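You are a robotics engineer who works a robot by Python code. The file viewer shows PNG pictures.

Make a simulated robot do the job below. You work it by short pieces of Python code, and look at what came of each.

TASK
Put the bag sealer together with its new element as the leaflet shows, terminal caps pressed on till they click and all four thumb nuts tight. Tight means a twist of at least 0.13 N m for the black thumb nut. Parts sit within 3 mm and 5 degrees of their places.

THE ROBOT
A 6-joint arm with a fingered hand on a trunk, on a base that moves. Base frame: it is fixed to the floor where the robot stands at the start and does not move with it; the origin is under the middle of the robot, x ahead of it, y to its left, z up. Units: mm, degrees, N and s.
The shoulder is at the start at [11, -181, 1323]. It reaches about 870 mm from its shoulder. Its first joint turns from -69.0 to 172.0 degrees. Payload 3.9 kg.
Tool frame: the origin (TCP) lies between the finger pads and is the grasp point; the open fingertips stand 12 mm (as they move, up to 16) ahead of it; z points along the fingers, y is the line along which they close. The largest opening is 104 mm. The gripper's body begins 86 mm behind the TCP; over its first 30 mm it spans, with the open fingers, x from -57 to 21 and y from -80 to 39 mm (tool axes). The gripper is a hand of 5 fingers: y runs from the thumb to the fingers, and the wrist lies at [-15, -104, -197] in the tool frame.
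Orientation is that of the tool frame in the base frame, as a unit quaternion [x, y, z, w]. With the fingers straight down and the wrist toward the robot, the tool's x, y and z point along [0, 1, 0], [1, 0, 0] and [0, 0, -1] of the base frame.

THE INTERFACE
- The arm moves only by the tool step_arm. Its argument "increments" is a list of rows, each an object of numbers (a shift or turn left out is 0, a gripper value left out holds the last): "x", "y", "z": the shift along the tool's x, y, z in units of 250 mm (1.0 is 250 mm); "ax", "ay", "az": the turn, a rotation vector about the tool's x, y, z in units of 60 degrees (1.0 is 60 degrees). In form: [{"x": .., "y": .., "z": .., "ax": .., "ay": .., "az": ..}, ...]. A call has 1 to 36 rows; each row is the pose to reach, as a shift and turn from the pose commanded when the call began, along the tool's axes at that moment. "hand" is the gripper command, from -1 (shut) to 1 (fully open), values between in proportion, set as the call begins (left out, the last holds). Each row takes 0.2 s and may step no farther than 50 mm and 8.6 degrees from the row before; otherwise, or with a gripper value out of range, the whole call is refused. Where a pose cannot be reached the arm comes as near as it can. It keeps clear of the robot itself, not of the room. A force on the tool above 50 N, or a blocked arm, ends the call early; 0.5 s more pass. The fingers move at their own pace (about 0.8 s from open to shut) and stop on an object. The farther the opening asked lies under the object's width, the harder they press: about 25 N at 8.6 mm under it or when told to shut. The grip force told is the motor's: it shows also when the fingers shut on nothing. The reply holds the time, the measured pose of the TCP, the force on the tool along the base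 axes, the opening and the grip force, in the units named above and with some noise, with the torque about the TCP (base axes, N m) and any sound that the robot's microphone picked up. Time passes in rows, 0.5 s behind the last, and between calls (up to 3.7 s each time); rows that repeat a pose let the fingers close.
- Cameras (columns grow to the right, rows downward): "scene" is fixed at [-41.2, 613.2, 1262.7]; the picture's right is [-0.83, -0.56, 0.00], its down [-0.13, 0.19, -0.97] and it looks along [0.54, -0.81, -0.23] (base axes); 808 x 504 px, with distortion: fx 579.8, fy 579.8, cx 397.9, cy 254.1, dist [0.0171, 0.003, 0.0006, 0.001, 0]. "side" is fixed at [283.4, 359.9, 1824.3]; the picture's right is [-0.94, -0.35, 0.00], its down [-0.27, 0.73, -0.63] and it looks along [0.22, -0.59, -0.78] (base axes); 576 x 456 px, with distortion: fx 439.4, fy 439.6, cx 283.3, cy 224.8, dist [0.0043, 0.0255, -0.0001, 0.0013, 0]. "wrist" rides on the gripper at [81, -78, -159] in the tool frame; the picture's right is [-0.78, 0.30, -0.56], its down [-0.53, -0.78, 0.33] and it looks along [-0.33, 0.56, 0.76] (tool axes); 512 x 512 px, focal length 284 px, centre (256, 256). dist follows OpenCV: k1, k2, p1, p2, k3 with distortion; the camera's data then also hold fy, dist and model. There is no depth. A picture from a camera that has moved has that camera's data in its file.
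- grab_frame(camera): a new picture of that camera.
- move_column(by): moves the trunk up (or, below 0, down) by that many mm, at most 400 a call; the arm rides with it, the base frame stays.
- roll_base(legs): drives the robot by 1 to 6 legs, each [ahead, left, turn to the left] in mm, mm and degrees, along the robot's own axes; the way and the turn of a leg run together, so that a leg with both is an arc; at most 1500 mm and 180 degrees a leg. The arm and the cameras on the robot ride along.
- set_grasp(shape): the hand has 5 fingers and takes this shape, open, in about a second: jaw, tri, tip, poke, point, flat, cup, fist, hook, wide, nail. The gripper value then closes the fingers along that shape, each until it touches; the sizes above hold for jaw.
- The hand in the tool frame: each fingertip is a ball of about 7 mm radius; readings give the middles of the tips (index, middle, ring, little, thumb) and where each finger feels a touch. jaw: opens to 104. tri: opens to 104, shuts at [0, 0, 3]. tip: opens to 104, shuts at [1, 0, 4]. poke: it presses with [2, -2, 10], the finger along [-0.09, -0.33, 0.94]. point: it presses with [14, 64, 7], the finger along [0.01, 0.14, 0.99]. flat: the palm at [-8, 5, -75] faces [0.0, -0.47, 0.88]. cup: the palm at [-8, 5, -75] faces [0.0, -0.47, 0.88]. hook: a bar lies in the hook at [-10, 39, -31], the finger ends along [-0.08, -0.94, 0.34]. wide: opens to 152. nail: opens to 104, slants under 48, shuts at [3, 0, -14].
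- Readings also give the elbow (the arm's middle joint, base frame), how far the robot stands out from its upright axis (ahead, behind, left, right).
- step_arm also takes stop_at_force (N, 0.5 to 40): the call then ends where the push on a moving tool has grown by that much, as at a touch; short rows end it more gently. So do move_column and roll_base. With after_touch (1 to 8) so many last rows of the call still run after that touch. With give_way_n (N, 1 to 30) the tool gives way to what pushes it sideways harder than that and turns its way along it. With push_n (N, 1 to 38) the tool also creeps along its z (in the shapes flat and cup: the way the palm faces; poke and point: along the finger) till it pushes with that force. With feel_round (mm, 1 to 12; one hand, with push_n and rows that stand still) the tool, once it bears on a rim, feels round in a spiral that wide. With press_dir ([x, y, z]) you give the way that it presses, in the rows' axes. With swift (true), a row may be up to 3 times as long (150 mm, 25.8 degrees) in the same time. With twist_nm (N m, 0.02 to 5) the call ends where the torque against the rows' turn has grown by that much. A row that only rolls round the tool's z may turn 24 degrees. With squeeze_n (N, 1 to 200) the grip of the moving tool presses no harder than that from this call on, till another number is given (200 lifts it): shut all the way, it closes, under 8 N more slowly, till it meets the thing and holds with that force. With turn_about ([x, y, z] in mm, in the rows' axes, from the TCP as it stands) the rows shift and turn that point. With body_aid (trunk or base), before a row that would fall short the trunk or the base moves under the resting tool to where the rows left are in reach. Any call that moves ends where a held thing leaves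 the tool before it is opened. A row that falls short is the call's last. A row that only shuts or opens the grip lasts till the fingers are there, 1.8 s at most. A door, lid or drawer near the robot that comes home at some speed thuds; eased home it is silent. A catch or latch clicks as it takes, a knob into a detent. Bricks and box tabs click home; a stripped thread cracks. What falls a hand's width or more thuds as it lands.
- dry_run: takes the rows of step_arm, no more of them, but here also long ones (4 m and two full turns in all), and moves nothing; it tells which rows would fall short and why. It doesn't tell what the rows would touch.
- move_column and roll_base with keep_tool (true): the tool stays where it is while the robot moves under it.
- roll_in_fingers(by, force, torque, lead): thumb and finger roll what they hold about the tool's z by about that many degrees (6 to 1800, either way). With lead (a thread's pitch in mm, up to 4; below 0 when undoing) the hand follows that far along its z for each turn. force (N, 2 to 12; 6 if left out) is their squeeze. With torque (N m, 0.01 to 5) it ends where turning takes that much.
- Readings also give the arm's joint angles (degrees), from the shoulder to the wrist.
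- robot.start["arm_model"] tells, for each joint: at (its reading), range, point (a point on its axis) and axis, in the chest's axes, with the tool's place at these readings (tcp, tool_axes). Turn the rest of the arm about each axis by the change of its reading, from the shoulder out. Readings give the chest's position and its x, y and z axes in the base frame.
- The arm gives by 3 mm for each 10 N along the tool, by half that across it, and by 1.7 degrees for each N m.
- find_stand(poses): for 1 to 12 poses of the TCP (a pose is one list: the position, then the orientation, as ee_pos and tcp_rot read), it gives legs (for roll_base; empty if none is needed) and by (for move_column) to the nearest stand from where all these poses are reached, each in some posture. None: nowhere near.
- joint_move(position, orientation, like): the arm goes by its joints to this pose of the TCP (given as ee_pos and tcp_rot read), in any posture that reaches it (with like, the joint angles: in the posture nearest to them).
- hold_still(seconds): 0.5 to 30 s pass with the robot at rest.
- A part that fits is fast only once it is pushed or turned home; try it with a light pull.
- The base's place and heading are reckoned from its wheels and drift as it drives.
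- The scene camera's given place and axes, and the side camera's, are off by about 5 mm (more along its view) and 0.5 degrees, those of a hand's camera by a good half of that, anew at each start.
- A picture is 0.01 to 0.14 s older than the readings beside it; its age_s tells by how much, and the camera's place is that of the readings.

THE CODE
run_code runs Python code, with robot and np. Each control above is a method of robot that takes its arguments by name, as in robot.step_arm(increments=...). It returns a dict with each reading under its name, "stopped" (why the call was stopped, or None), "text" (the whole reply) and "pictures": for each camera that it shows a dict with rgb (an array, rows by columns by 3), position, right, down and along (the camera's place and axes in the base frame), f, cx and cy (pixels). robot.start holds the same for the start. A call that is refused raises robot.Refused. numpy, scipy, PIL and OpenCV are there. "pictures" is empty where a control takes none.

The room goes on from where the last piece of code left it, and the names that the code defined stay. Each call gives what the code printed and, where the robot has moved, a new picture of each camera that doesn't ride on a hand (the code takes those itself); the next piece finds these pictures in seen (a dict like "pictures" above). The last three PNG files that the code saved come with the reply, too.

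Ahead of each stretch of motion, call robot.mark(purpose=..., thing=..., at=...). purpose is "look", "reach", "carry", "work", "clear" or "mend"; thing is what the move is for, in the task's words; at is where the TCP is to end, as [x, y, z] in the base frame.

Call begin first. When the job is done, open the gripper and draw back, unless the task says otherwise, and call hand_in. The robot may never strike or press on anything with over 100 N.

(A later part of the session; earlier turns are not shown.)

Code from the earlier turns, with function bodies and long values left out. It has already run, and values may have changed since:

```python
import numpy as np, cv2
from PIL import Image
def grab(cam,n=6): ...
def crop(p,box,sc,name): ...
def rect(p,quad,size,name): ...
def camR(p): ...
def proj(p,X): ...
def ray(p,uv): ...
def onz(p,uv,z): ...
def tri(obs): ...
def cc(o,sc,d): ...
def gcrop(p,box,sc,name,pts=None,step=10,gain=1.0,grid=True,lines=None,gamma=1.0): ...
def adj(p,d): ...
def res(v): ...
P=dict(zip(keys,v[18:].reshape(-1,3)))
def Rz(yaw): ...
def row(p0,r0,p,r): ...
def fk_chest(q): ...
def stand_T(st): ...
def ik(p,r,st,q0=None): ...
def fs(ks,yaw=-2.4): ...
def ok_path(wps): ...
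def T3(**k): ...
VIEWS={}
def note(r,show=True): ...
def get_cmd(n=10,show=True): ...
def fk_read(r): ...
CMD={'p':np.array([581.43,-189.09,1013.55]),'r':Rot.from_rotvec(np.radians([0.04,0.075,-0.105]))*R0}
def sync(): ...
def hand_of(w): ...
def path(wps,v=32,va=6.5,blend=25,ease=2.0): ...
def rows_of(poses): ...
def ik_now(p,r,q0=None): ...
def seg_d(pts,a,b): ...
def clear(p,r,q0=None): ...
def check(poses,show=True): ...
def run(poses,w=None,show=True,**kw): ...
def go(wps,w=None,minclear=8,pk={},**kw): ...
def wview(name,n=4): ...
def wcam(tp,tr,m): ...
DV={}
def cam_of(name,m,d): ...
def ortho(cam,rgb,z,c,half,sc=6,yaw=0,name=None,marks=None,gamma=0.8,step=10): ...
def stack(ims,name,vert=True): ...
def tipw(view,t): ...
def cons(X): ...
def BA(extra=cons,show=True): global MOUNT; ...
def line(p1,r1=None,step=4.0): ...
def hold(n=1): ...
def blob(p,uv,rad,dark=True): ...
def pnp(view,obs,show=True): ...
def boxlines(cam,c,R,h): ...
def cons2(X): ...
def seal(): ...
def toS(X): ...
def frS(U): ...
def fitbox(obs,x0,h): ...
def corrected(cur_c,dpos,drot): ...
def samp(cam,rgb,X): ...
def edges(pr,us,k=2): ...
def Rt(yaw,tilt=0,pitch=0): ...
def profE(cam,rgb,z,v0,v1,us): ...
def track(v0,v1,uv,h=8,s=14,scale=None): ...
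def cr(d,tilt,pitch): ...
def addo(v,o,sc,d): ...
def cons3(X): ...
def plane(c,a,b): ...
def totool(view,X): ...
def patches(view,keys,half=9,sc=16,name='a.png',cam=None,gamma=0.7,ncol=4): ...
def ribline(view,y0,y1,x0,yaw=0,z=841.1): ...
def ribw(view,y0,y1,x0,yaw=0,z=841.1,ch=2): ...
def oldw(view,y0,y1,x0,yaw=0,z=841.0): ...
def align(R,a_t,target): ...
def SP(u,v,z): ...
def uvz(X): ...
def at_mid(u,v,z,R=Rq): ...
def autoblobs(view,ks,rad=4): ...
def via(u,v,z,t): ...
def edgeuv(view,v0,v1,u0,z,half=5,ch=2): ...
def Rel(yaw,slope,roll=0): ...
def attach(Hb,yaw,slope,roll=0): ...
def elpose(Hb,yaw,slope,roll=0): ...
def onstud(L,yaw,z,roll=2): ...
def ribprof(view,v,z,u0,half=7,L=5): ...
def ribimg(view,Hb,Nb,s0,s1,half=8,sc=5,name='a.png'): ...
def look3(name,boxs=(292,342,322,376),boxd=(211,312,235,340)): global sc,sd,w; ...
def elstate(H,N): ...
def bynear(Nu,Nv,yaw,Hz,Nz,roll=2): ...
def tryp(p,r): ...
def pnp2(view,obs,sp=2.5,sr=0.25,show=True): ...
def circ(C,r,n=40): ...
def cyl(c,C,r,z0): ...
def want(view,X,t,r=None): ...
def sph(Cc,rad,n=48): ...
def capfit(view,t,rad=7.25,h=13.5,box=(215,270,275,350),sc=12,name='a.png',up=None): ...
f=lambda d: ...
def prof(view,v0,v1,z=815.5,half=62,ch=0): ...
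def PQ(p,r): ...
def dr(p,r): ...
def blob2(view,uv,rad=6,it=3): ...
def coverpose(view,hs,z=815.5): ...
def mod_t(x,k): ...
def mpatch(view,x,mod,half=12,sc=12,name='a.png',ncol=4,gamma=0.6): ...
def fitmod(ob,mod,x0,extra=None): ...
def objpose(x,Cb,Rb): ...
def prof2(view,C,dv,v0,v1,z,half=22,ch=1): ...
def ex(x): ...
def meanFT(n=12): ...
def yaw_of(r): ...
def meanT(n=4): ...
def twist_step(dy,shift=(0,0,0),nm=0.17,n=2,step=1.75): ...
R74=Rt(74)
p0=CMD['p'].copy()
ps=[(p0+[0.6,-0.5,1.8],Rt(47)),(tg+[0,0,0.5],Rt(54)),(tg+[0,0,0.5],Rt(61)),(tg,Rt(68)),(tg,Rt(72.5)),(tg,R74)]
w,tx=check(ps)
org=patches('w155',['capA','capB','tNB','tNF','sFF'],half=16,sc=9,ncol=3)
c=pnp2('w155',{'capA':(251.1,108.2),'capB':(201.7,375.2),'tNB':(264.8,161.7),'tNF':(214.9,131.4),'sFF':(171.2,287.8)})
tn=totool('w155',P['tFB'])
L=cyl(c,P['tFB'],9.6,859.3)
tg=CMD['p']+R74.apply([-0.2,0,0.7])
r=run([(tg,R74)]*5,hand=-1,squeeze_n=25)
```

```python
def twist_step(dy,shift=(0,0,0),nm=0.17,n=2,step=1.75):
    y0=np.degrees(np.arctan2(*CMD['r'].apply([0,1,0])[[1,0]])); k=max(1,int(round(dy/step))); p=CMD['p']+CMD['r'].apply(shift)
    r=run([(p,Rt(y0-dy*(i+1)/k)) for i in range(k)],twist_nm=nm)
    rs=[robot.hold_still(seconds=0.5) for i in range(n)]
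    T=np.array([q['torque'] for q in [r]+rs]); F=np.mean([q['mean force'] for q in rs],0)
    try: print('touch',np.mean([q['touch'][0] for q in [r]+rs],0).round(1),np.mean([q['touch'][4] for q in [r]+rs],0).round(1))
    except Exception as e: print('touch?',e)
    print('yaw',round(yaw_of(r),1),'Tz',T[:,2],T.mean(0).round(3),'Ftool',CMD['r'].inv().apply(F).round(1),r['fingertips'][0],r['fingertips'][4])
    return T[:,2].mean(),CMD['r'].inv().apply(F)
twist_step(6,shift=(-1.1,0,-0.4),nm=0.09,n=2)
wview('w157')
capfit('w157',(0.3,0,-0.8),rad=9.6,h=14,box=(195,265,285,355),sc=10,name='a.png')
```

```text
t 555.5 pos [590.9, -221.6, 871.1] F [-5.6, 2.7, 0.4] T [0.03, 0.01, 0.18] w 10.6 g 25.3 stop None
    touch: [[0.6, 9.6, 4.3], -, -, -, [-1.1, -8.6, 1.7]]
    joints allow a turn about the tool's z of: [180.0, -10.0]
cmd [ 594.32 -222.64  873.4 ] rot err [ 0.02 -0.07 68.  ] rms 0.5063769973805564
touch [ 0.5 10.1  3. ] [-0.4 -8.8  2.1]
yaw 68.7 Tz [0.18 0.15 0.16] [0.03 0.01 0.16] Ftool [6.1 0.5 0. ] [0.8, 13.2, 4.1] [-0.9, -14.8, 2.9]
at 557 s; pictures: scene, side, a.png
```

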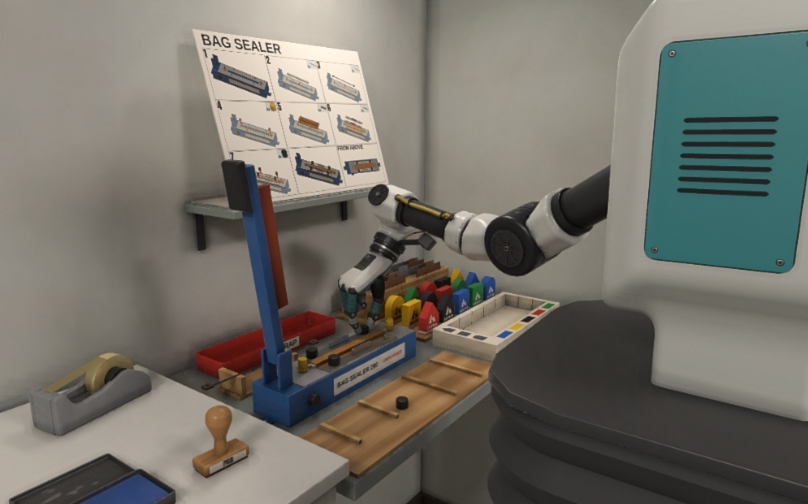

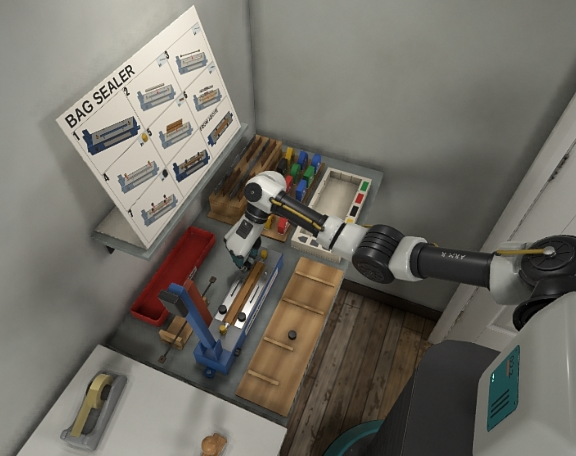

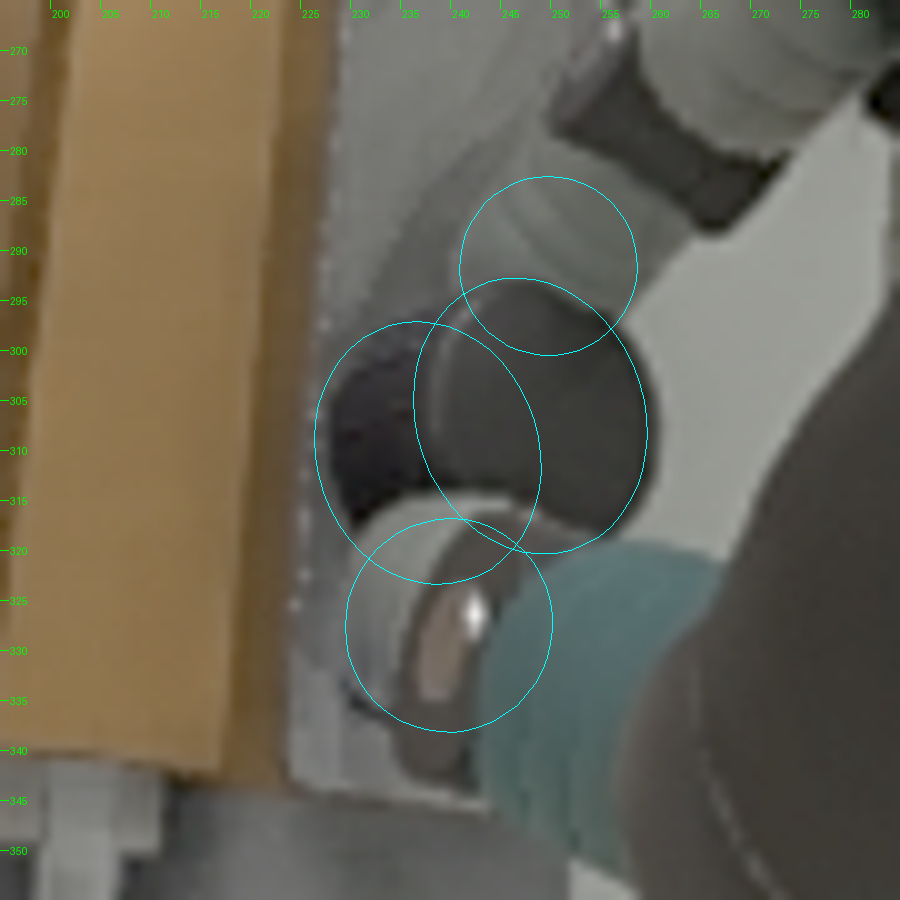

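```python
twist_step(6,shift=(0.9,0,0),nm=0.05,n=2)
wview('w158')
capfit('w158',(0.3,0,-0.8),rad=9.6,h=14,box=(195,265,285,355),sc=10,name='a.png')
```

```text
t 557.4 pos [593.3, -221.7, 871.1] F [-2.6, 1.4, 0.7] T [0.0, 0.01, 0.16] w 10.6 g 25.1 stop None
    touch: [[0.3, 9.9, 3.1], -, -, -, [1.1, -10.1, 2.3]]
    joints allow a turn about the tool's z of: [170.0, -10.0]
cmd [ 593.31 -222.43  873.15] rot err [-0.03  0.05 62.02] rms 0.4874028143217827
touch [ 0.6 10.   2.8] [ 0.6 -9.9  1.9]
yaw 62.6 Tz [0.16 0.23 0.22] [0.01 0.01 0.2 ] Ftool [ 3.1 -0.2  0.3] [0.8, 13.2, 4.1] [-0.3, -14.2, 2.8]
at 558 s; pictures: scene, side, a.png
```

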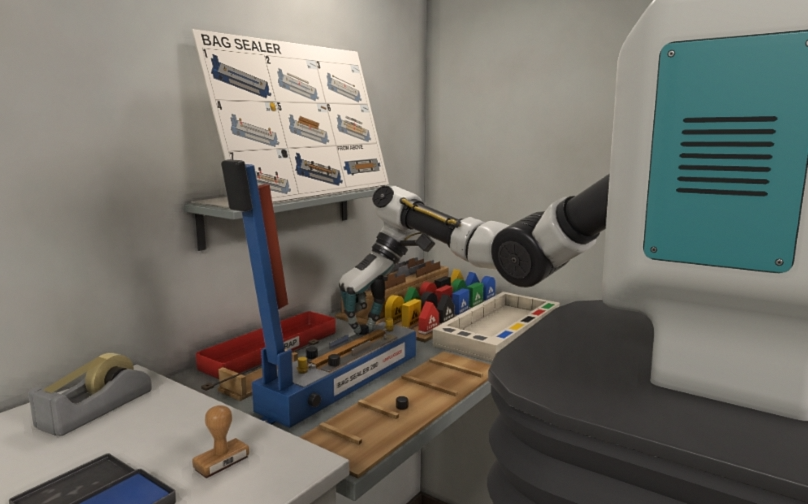

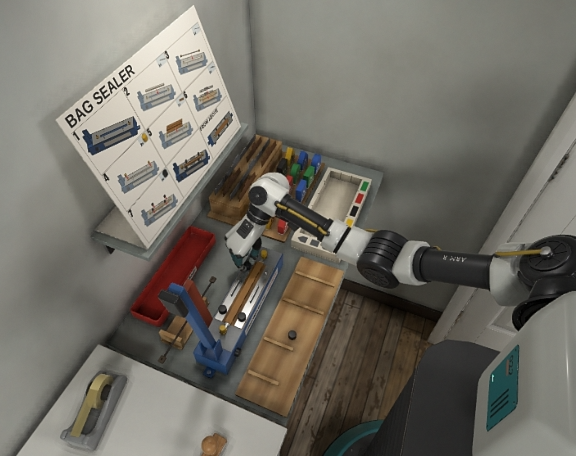

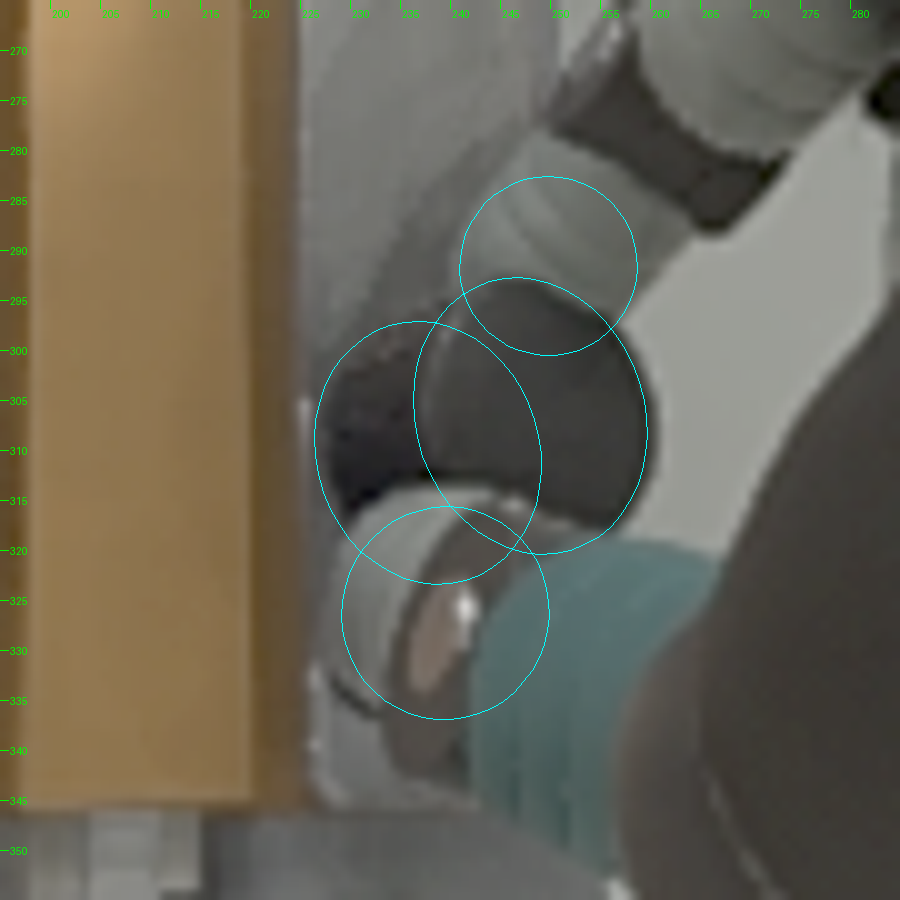

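```python
p0=CMD['p'].copy(); Rc=CMD['r']; R50=Rt(50); hv=np.r_[P['n1'][:2],839.0]
print(dr(hv-[0,0,18],R50))
pp=path([(p0+[-1,0,32],Rc),(np.array([510,-165,900]),Rt(56)),(hv+[12,-8,32],R50),(hv,R50)],v=34,blend=18)
ps=[(p0+[-1,0.5,1],Rc),(p0+[-1,0.5,8],Rc),(p0+[-1,0.5,20],Rc)]+pp[1:]; w,tx=check(ps); print(np.array([p for p,r in ps]).round(0))
assert 'every row' in tx
robot.mark(purpose='reach',thing='thumb nut',at=hv.tolist())
r=run(ps,w=26)
wview('w159'); DV['w159']=np.r_[np.array(r['ee_pos'])-CMD['p']+[0.3,1.0,0.8],0,0,0]
Image.fromarray(VIEWS['w159']['rgb']).resize((1024,1024),Image.BICUBIC).save('b.png')
org=patches('w159',['n1','capA','tNF','capB'],half=18,sc=8); print(org)
```

```text
every row is in reach
12 rows {'lever': ('kn', 117), 'shelf': ('hand', 89)} q [  6.   4.   0. 113.  31. -91. -42.] elbow [  72. -140.  945.] every row is in reach
[[ 592. -222.  874.]
 [ 592. -222.  881.]
 [ 592. -222.  893.]
 [ 586. -218.  903.]
 [ 560. -200.  903.]
 [ 533. -181.  901.]
 [ 506. -162.  898.]
 [ 481. -143.  889.]
 [ 455. -124.  879.]
 [ 434. -108.  863.]
 [ 426. -103.  846.]
 [ 423. -101.  839.]]
t 562.0 pos [424.9, -102.2, 840.0] F [0.5, -0.1, -0.3] T [-0.01, -0.03, 0.02] w 26.1 g 0.1 stop None
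    joints allow a turn about the tool's z of: [10.0, -50.0]
{'n1': (214, 294), 'capA': (357, 181), 'tNF': (353, 231), 'capB': (460, 457)}
at 562 s; pictures: scene, side, b.png, a.png
```

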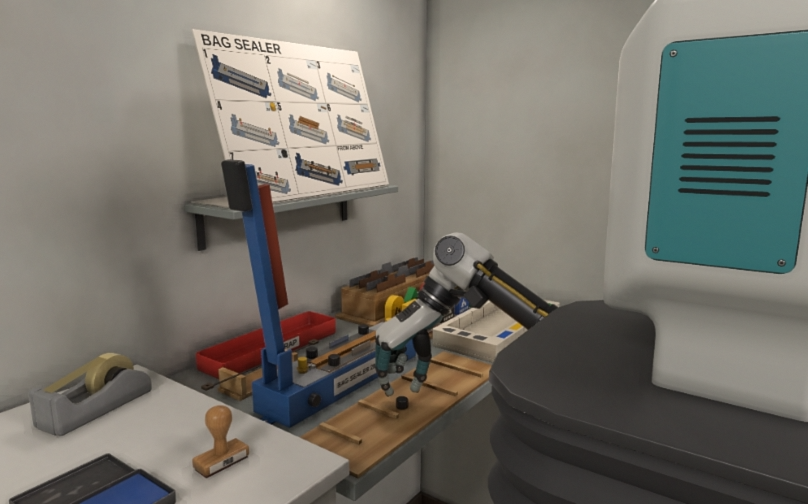

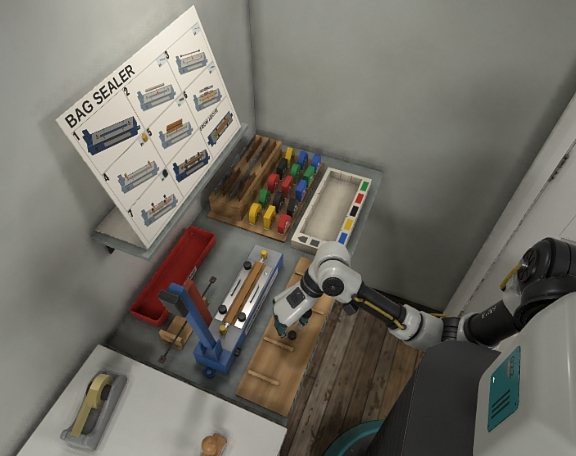

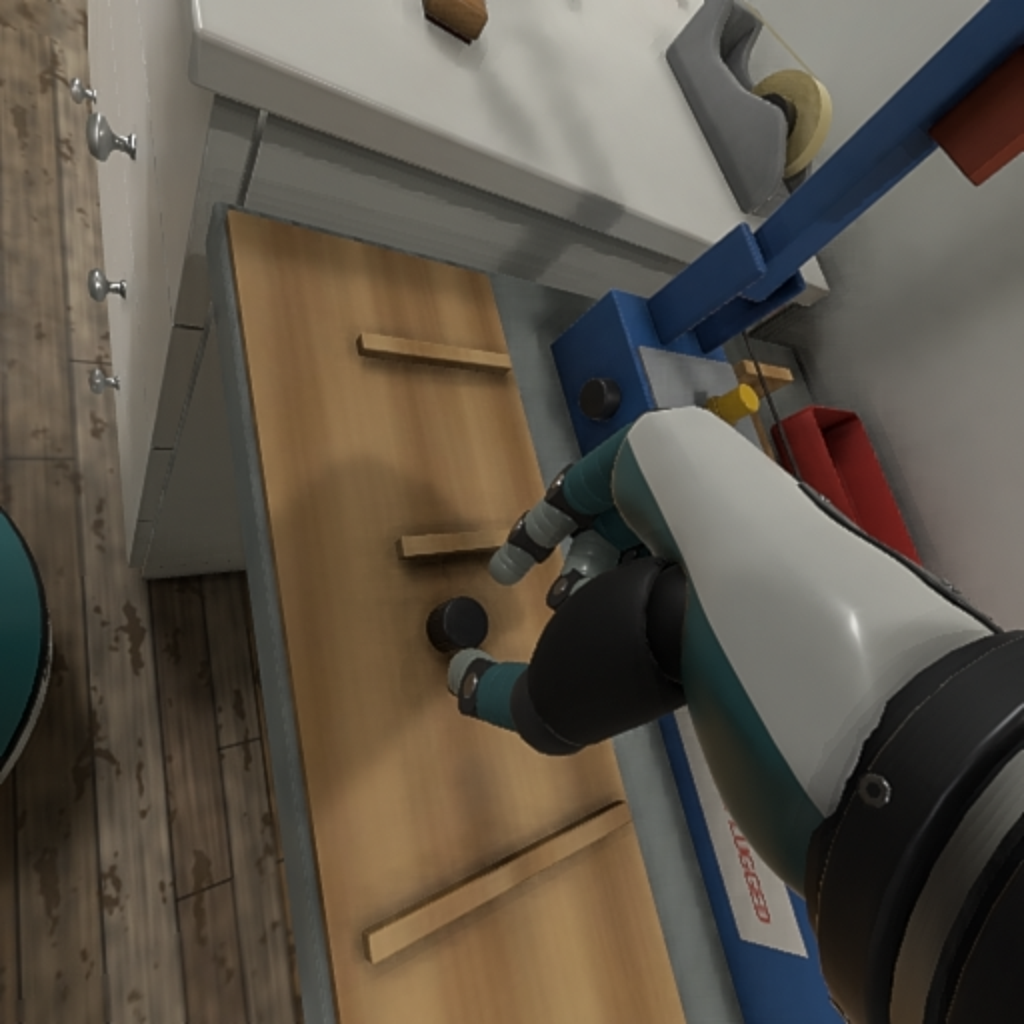

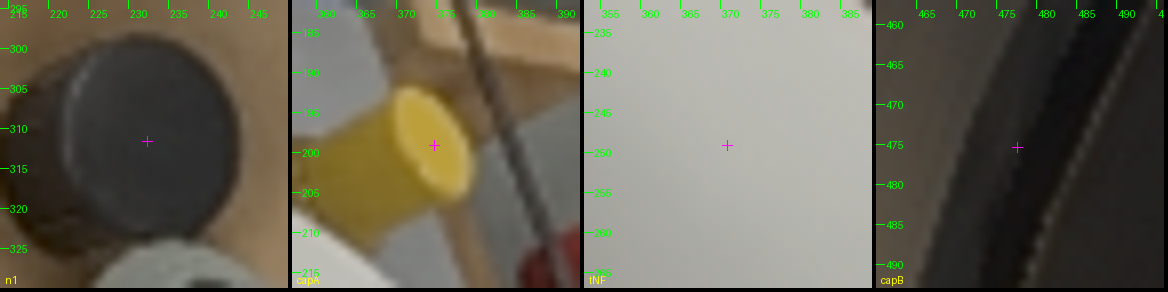

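```python
c=pnp2('w159',{'n1':(232.6,311.05),'capA':(374.6,198.7)},sp=2.0)
e=np.array(r['ee_pos'])-CMD['p']; tg=want('w159',P['n1'],(-0.1,-0.5,0))+0.5*e
print(totool('w159',P['n1']),tg,e)
assert np.linalg.norm(tg-[423.1,-100.8,821.3])<3
robot.mark(purpose='reach',thing='thumb nut',at=tg.tolist())
r=run(path([(tg,R50)],v=8,ease=1),stop_at_force=6)
wview('w160')
capfit('w160',(-0.15,-0.3,0),rad=9.6,h=14,box=(205,265,285,355),sc=10)
```

```text
w159 [ 1.73 -0.79  1.81  0.03 -0.04 -0.06] {'n1': [0.0, -0.0], 'capA': [0.0, 0.0]}
[ 1.84 -0.53 18.41] [ 422.53 -100.27  821.09] [ 1.76 -1.38  1.  ]
t 563.4 pos [422.6, -102.3, 821.9] F [0.1, 0.9, 0.2] T [-0.02, -0.01, 0.01] w 26.1 g 0.0 stop None
    joints allow a turn about the tool's z of: [10.0, -50.0]
cmd [ 422.86 -100.08  821.36] rot err [ 0.04 -0.03 49.99] rms 0.48544730622015203
at 563 s; pictures: scene, side, a.png
```

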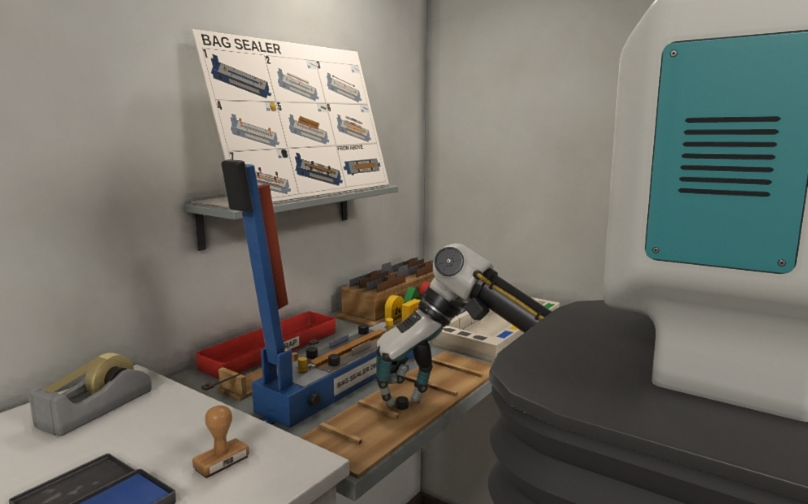

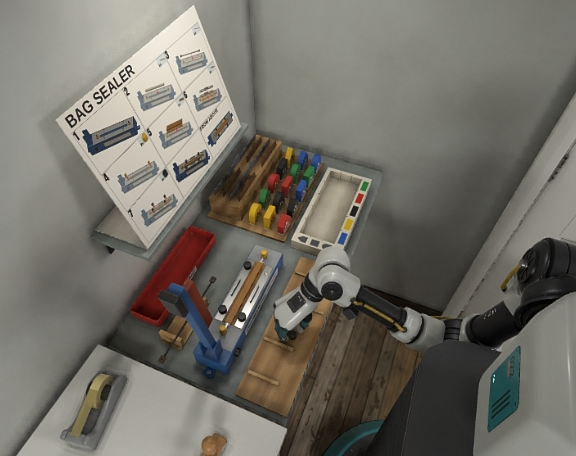

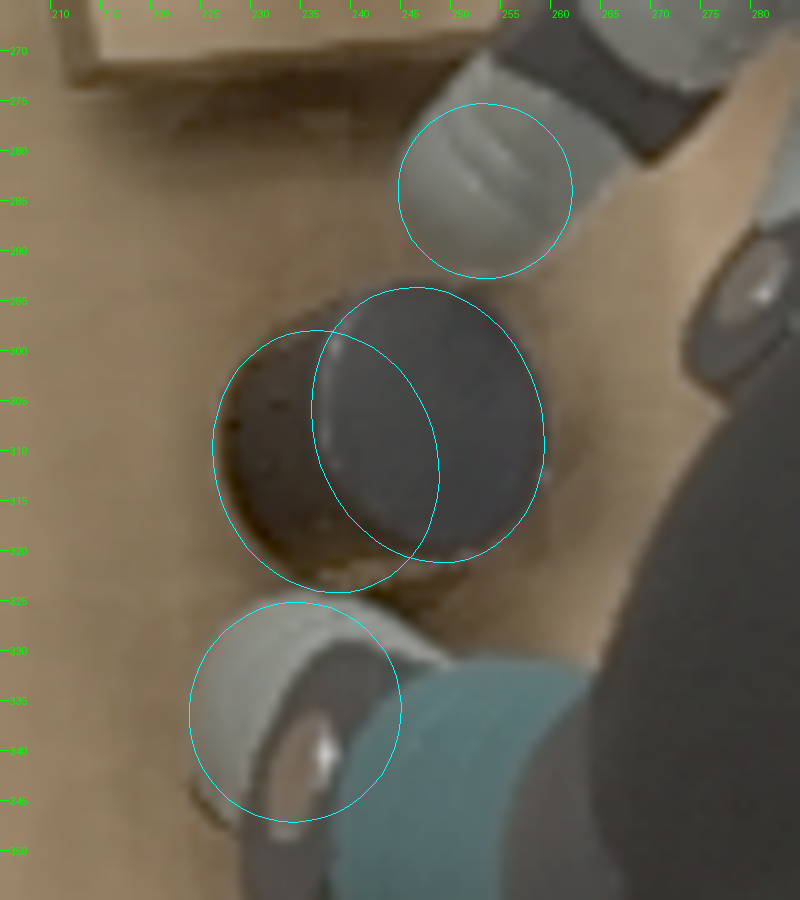

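```python
r=run(hold(1),hand=-1,squeeze_n=5); print(r['fingertips'])
wview('w161')
capfit('w161',(-0.15,0,0),rad=9.6,h=14,box=(205,265,285,355),sc=10)
p0=CMD['p'].copy(); R80=Rt(80); hv=np.r_[P['sFF'][:2],888.0]+[0,0.6,0]
ps=[(p0+[0,0,4],R50),(p0+[0,0,12],R50)]+path([(p0+[0,0,45],R50),(np.array([470,-155,899]),Rt(62)),(hv+[-8,6,10],R80),(hv,R80)],v=26,blend=18)[1:]
check(ps); print(np.array([p for p,r in ps]).round(0))
```

```text
t 564.6 pos [422.6, -102.3, 821.8] F [0.7, -0.8, 0.1] T [0.0, 0.0, 0.0] w 16.0 g 5.0 stop None
    mean force: [0.06, 0.03, -0.33]
    touch: [[-0.9, 8.9, 3.7], -, -, -, [-0.2, -11.3, 2.8]]
    joints allow a turn about the tool's z of: [10.0, -50.0]
[[0.8, 13.6, 4.5], [-8.1, -3.5, -51.5], [-25.5, -7.4, -59.6], [-36.3, -8.1, -65.5], [0.4, -16.7, 2.9]]
12 rows {'lever': ('kn', 119), 'shelf': ('hous', 116)} q [  41.   19.    0.   68.   53. -104.  -77.] elbow [ 238. -227. 1051.] every row is in reach
[[ 423. -100.  825.]
 [ 423. -100.  833.]
 [ 423. -100.  850.]
 [ 429. -107.  869.]
 [ 443. -123.  880.]
 [ 457. -140.  890.]
 [ 473. -157.  898.]
 [ 490. -174.  899.]
 [ 508. -191.  898.]
 [ 526. -208.  897.]
 [ 536. -217.  892.]
 [ 539. -219.  888.]]
at 565 s; pictures: scene, side, a.png
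```

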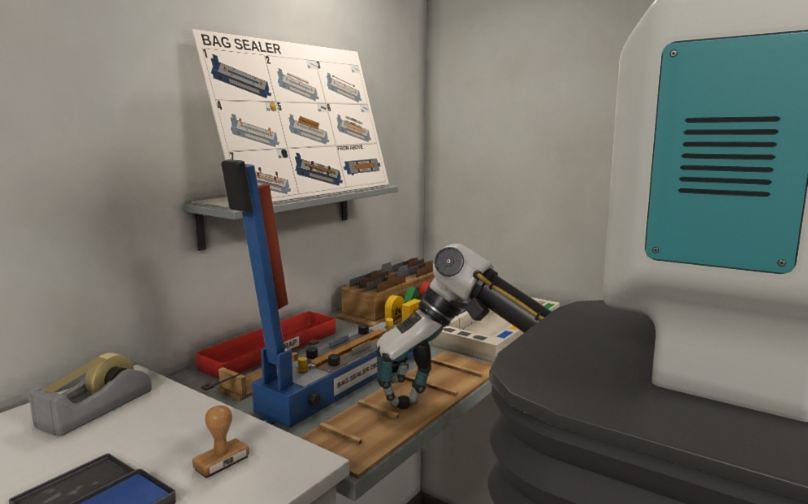

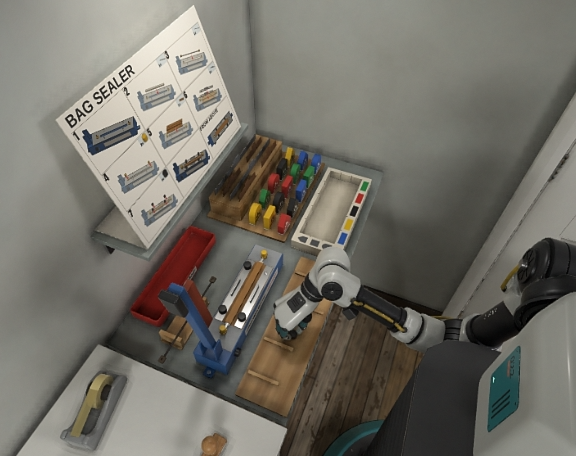

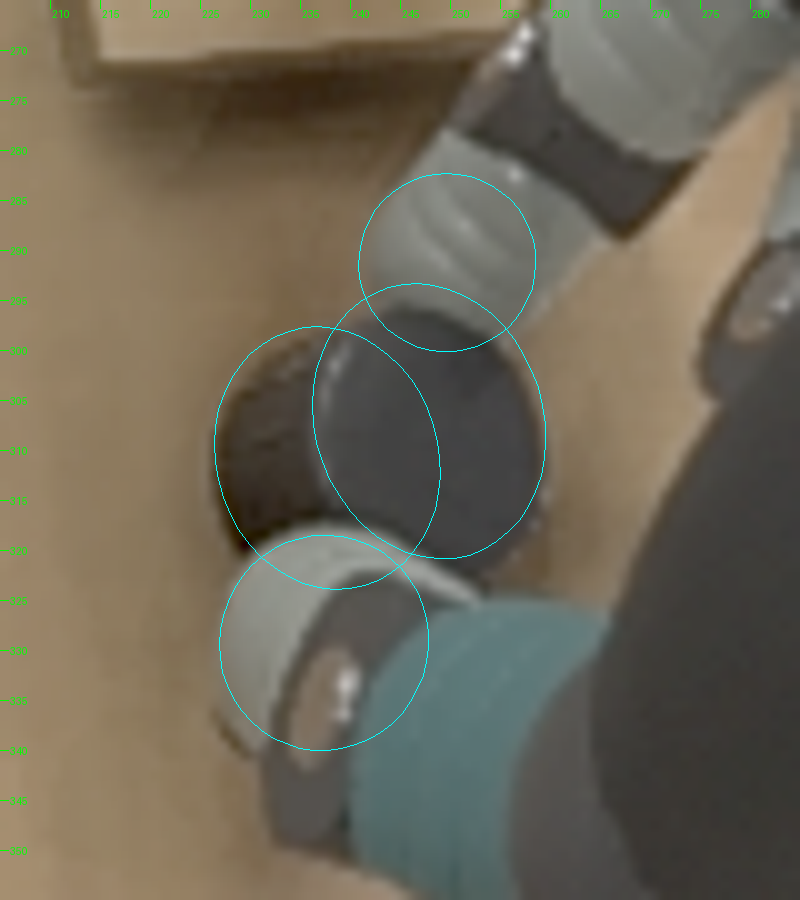

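```python
robot.mark(purpose='carry',thing='thumb nut',at=hv.tolist())
r=run(ps)
wview('w162'); DV['w162']=np.r_[np.array(r['ee_pos'])-CMD['p']+[-0.6,0.3,0.2],0,0,0.1]
Image.fromarray(VIEWS['w162']['rgb']).resize((1024,1024),Image.BICUBIC).save('b.png')
capfit('w162',(-0.6,-1.2,0),rad=9.6,h=14,box=(195,265,285,355),sc=10,name='c.png')
org=patches('w162',['capA','capB','tNB','tNF','pFF','tFB'],half=16,sc=9,ncol=3); print(org)
```

```text
t 567.5 pos [539.3, -218.2, 886.5] F [-0.5, 0.7, 0.2] T [0.01, 0.0, 0.03] w 15.8 g 5.5 stop None
    touch: [[-0.5, 9.0, 3.4], -, -, -, [0.2, -10.9, 3.2]]
    joints allow a turn about the tool's z of: [230.0, -40.0]
{'capA': (285, 141), 'capB': (243, 377), 'tNB': (294, 189), 'tNF': (255, 163), 'pFF': (160, 413), 'tFB': (276, 320)}
at 568 s; pictures: scene, side, b.png, c.png, a.png
```

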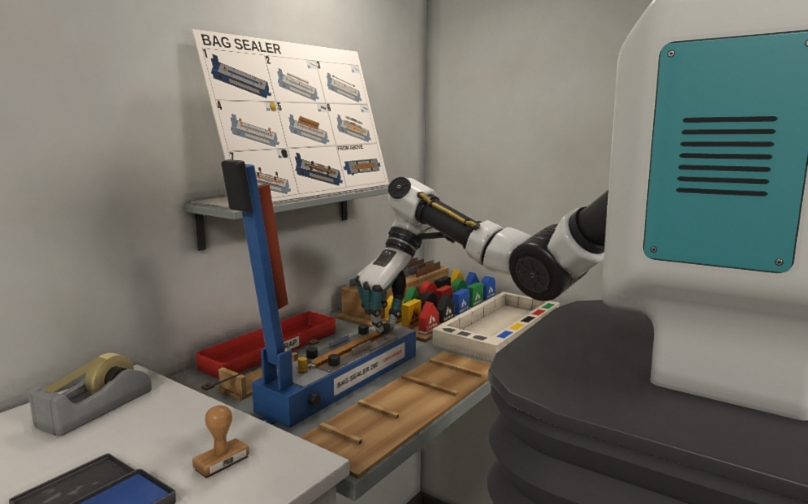

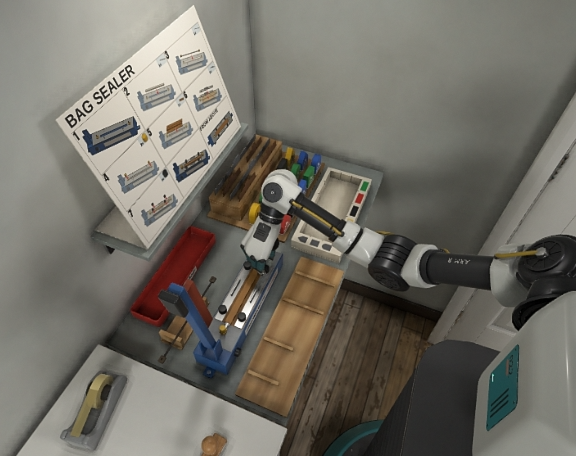

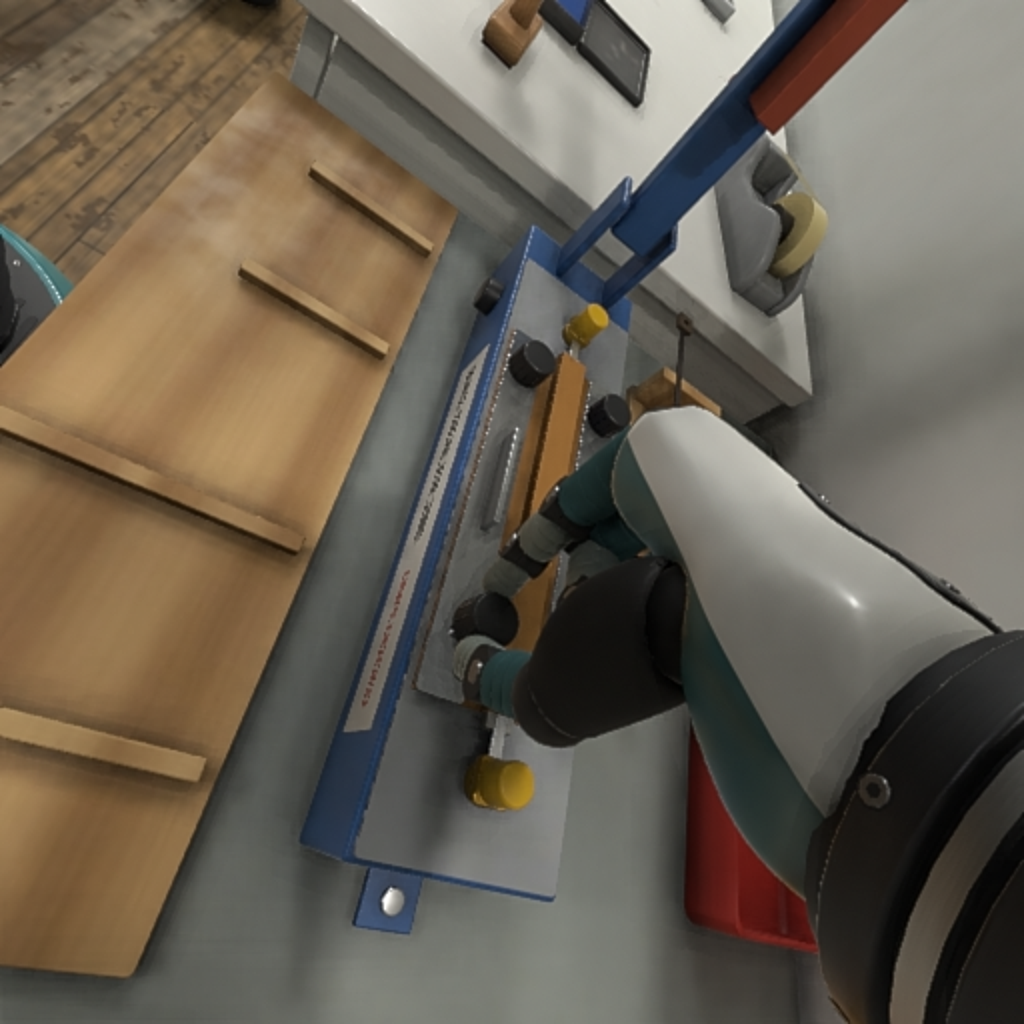

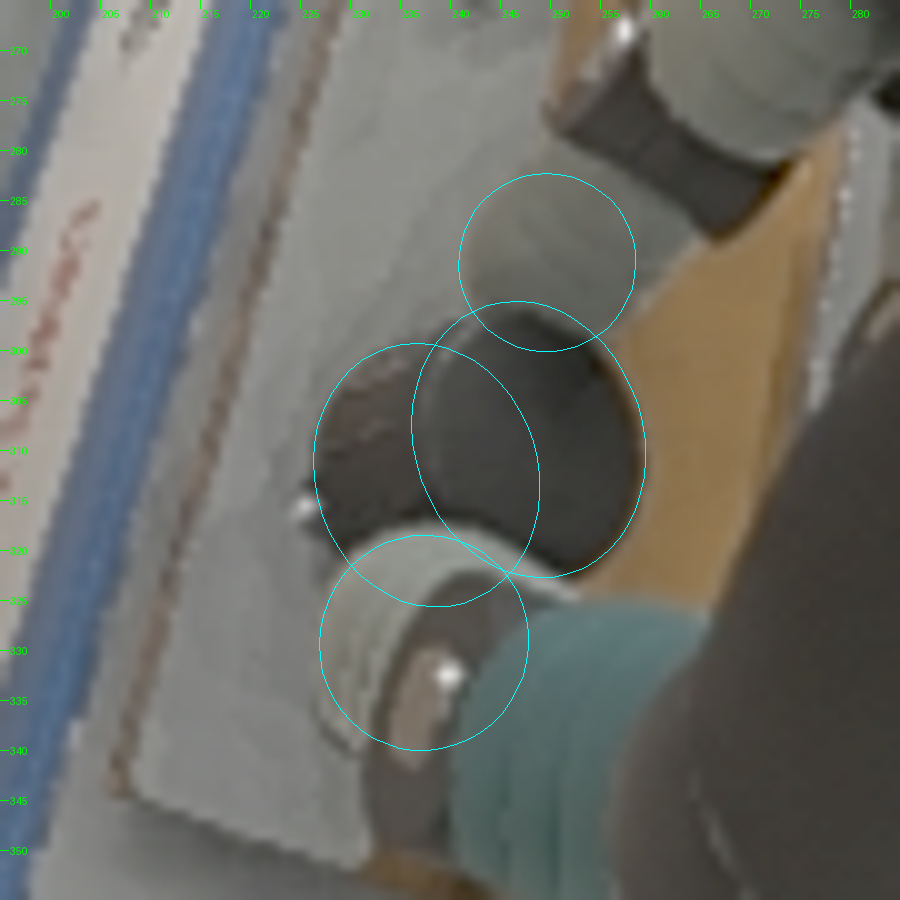

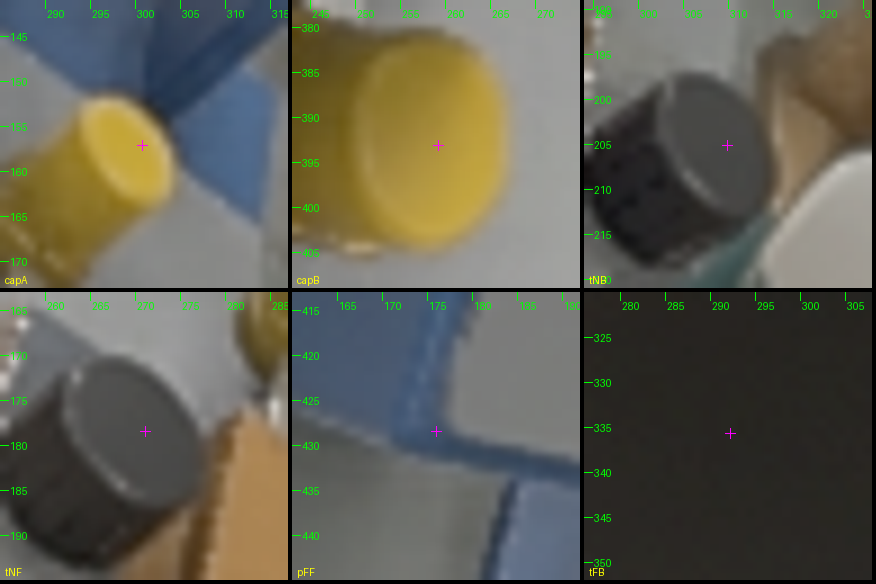

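```python
c=pnp2('w162',{'capA':(299.2,157.7),'capB':(258.3,392.4),'tNB':(308.3,205.0),'tNF':(269.7,178.4)})
ts=totool('w162',P['sFF']); e=np.array(r['ee_pos'])-CMD['p']; print(ts,e)
L=cyl(c,P['sFF'],2.5,859.2)
gcrop(VIEWS['w162'],(205,280,265,335),14,'a.png',lines=L,gamma=0.7)
sc=grab('scene'); gcrop(sc,(355,300,415,360),14,'b.png',gamma=0.7)
```

```text
w162 [-0.17  0.94 -0.22  0.15 -0.06 -0.07] {'capA': [0.0, -0.4], 'capB': [-0.1, -0.1], 'tNB': [0.1, 0.1], 'tNF': [-0.0, 0.2]}
[-0.42 -1.55 21.69] [ 0.05  1.04 -1.5 ]
at 568 s; pictures: a.png, b.png
```

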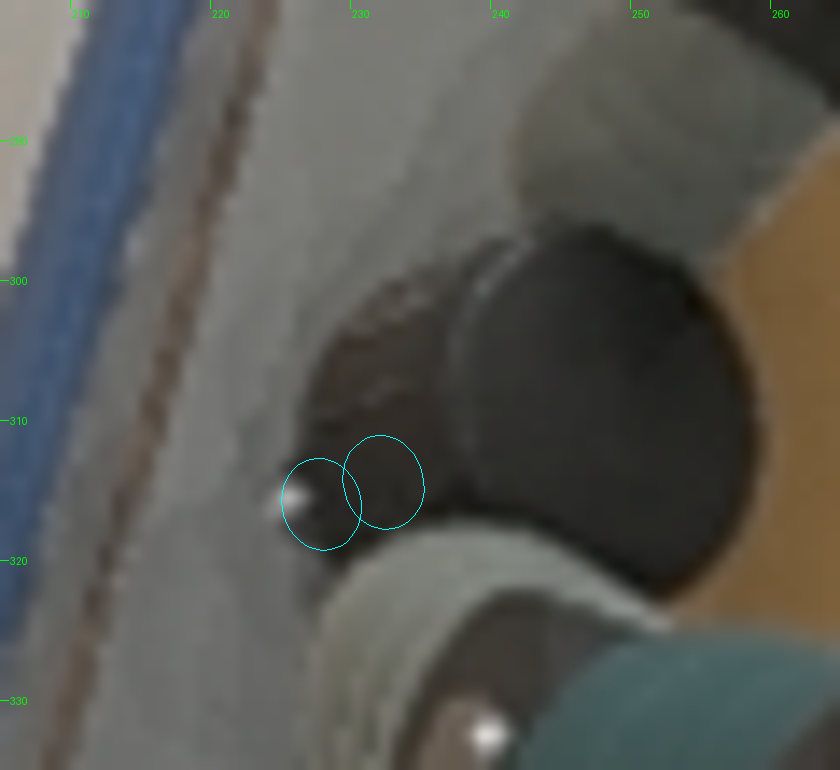

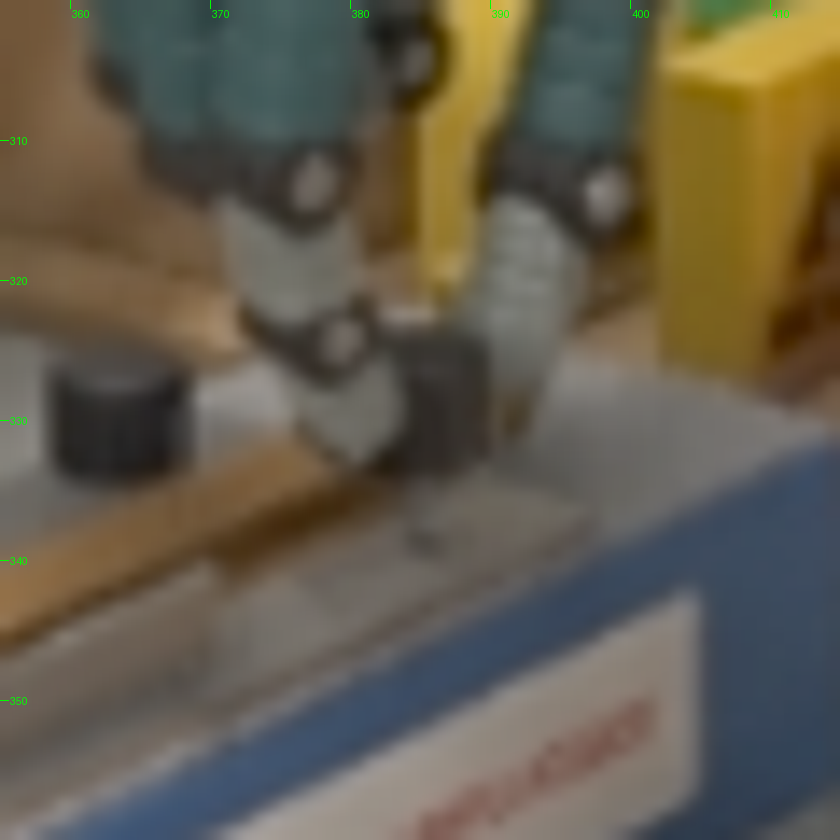

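```python
p0=CMD['p'].copy(); d=np.array([0.4,-0.3,0])
ps=[(p0+d+[0,0,-z],R80) for z in (2.5,5.5,8,10,11.5,12.7,13.7,14.6,15.4)]
robot.mark(purpose='carry',thing='thumb nut',at=(p0+d+[0,0,-13]).tolist())
r=run(ps,stop_at_force=2); print(CMD['p'], r['fingertips'])
wview('w163'); DV['w163']=DV['w162'].copy()
capfit('w163',(-0.15,-0.5,0),rad=9.6,h=14,box=(195,265,285,355),sc=10,name='c.png')
sc=grab('scene'); gcrop(sc,(355,300,415,360),14,'b.png',gamma=0.7)
org=patches('w163',['capA','capB','tNB','tNF'],half=16,sc=9,ncol=4); print(org)
```

```text
t 569.5 pos [540.3, -218.9, 876.1] F [-1.2, 1.3, 0.0] T [0.02, 0.02, -0.03] w 15.9 g 5.2 stop stopped in row 7: the force on the tool changed by as much as was asked; the commanded pose now lies on the row's line, as far along as the tool got
    touch: [[0.9, 8.7, 4.0], -, -, -, [-0.4, -10.2, 2.8]]
    joints allow a turn about the tool's z of: [230.0, -30.0]
    stopped in row 7: the force on the tool changed by as much as was asked; the commanded pose now lies on the row's line, as far along as the tool got
cmd [ 539.19 -219.53  876.45] rot err [-0.03  0.03 80.  ] rms 0.44036261617697264
[ 539.19 -219.53  876.45] [[0.8, 13.6, 4.5], [-8.2, -2.6, -57.2], [-25.7, -4.5, -63.9], [-36.9, -5.9, -69.2], [0.5, -16.0, 2.9]]
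{'capA': (291, 135), 'capB': (253, 376), 'tNB': (300, 184), 'tNF': (261, 156)}
at 569 s; pictures: scene, side, c.png, b.png, a.png
```

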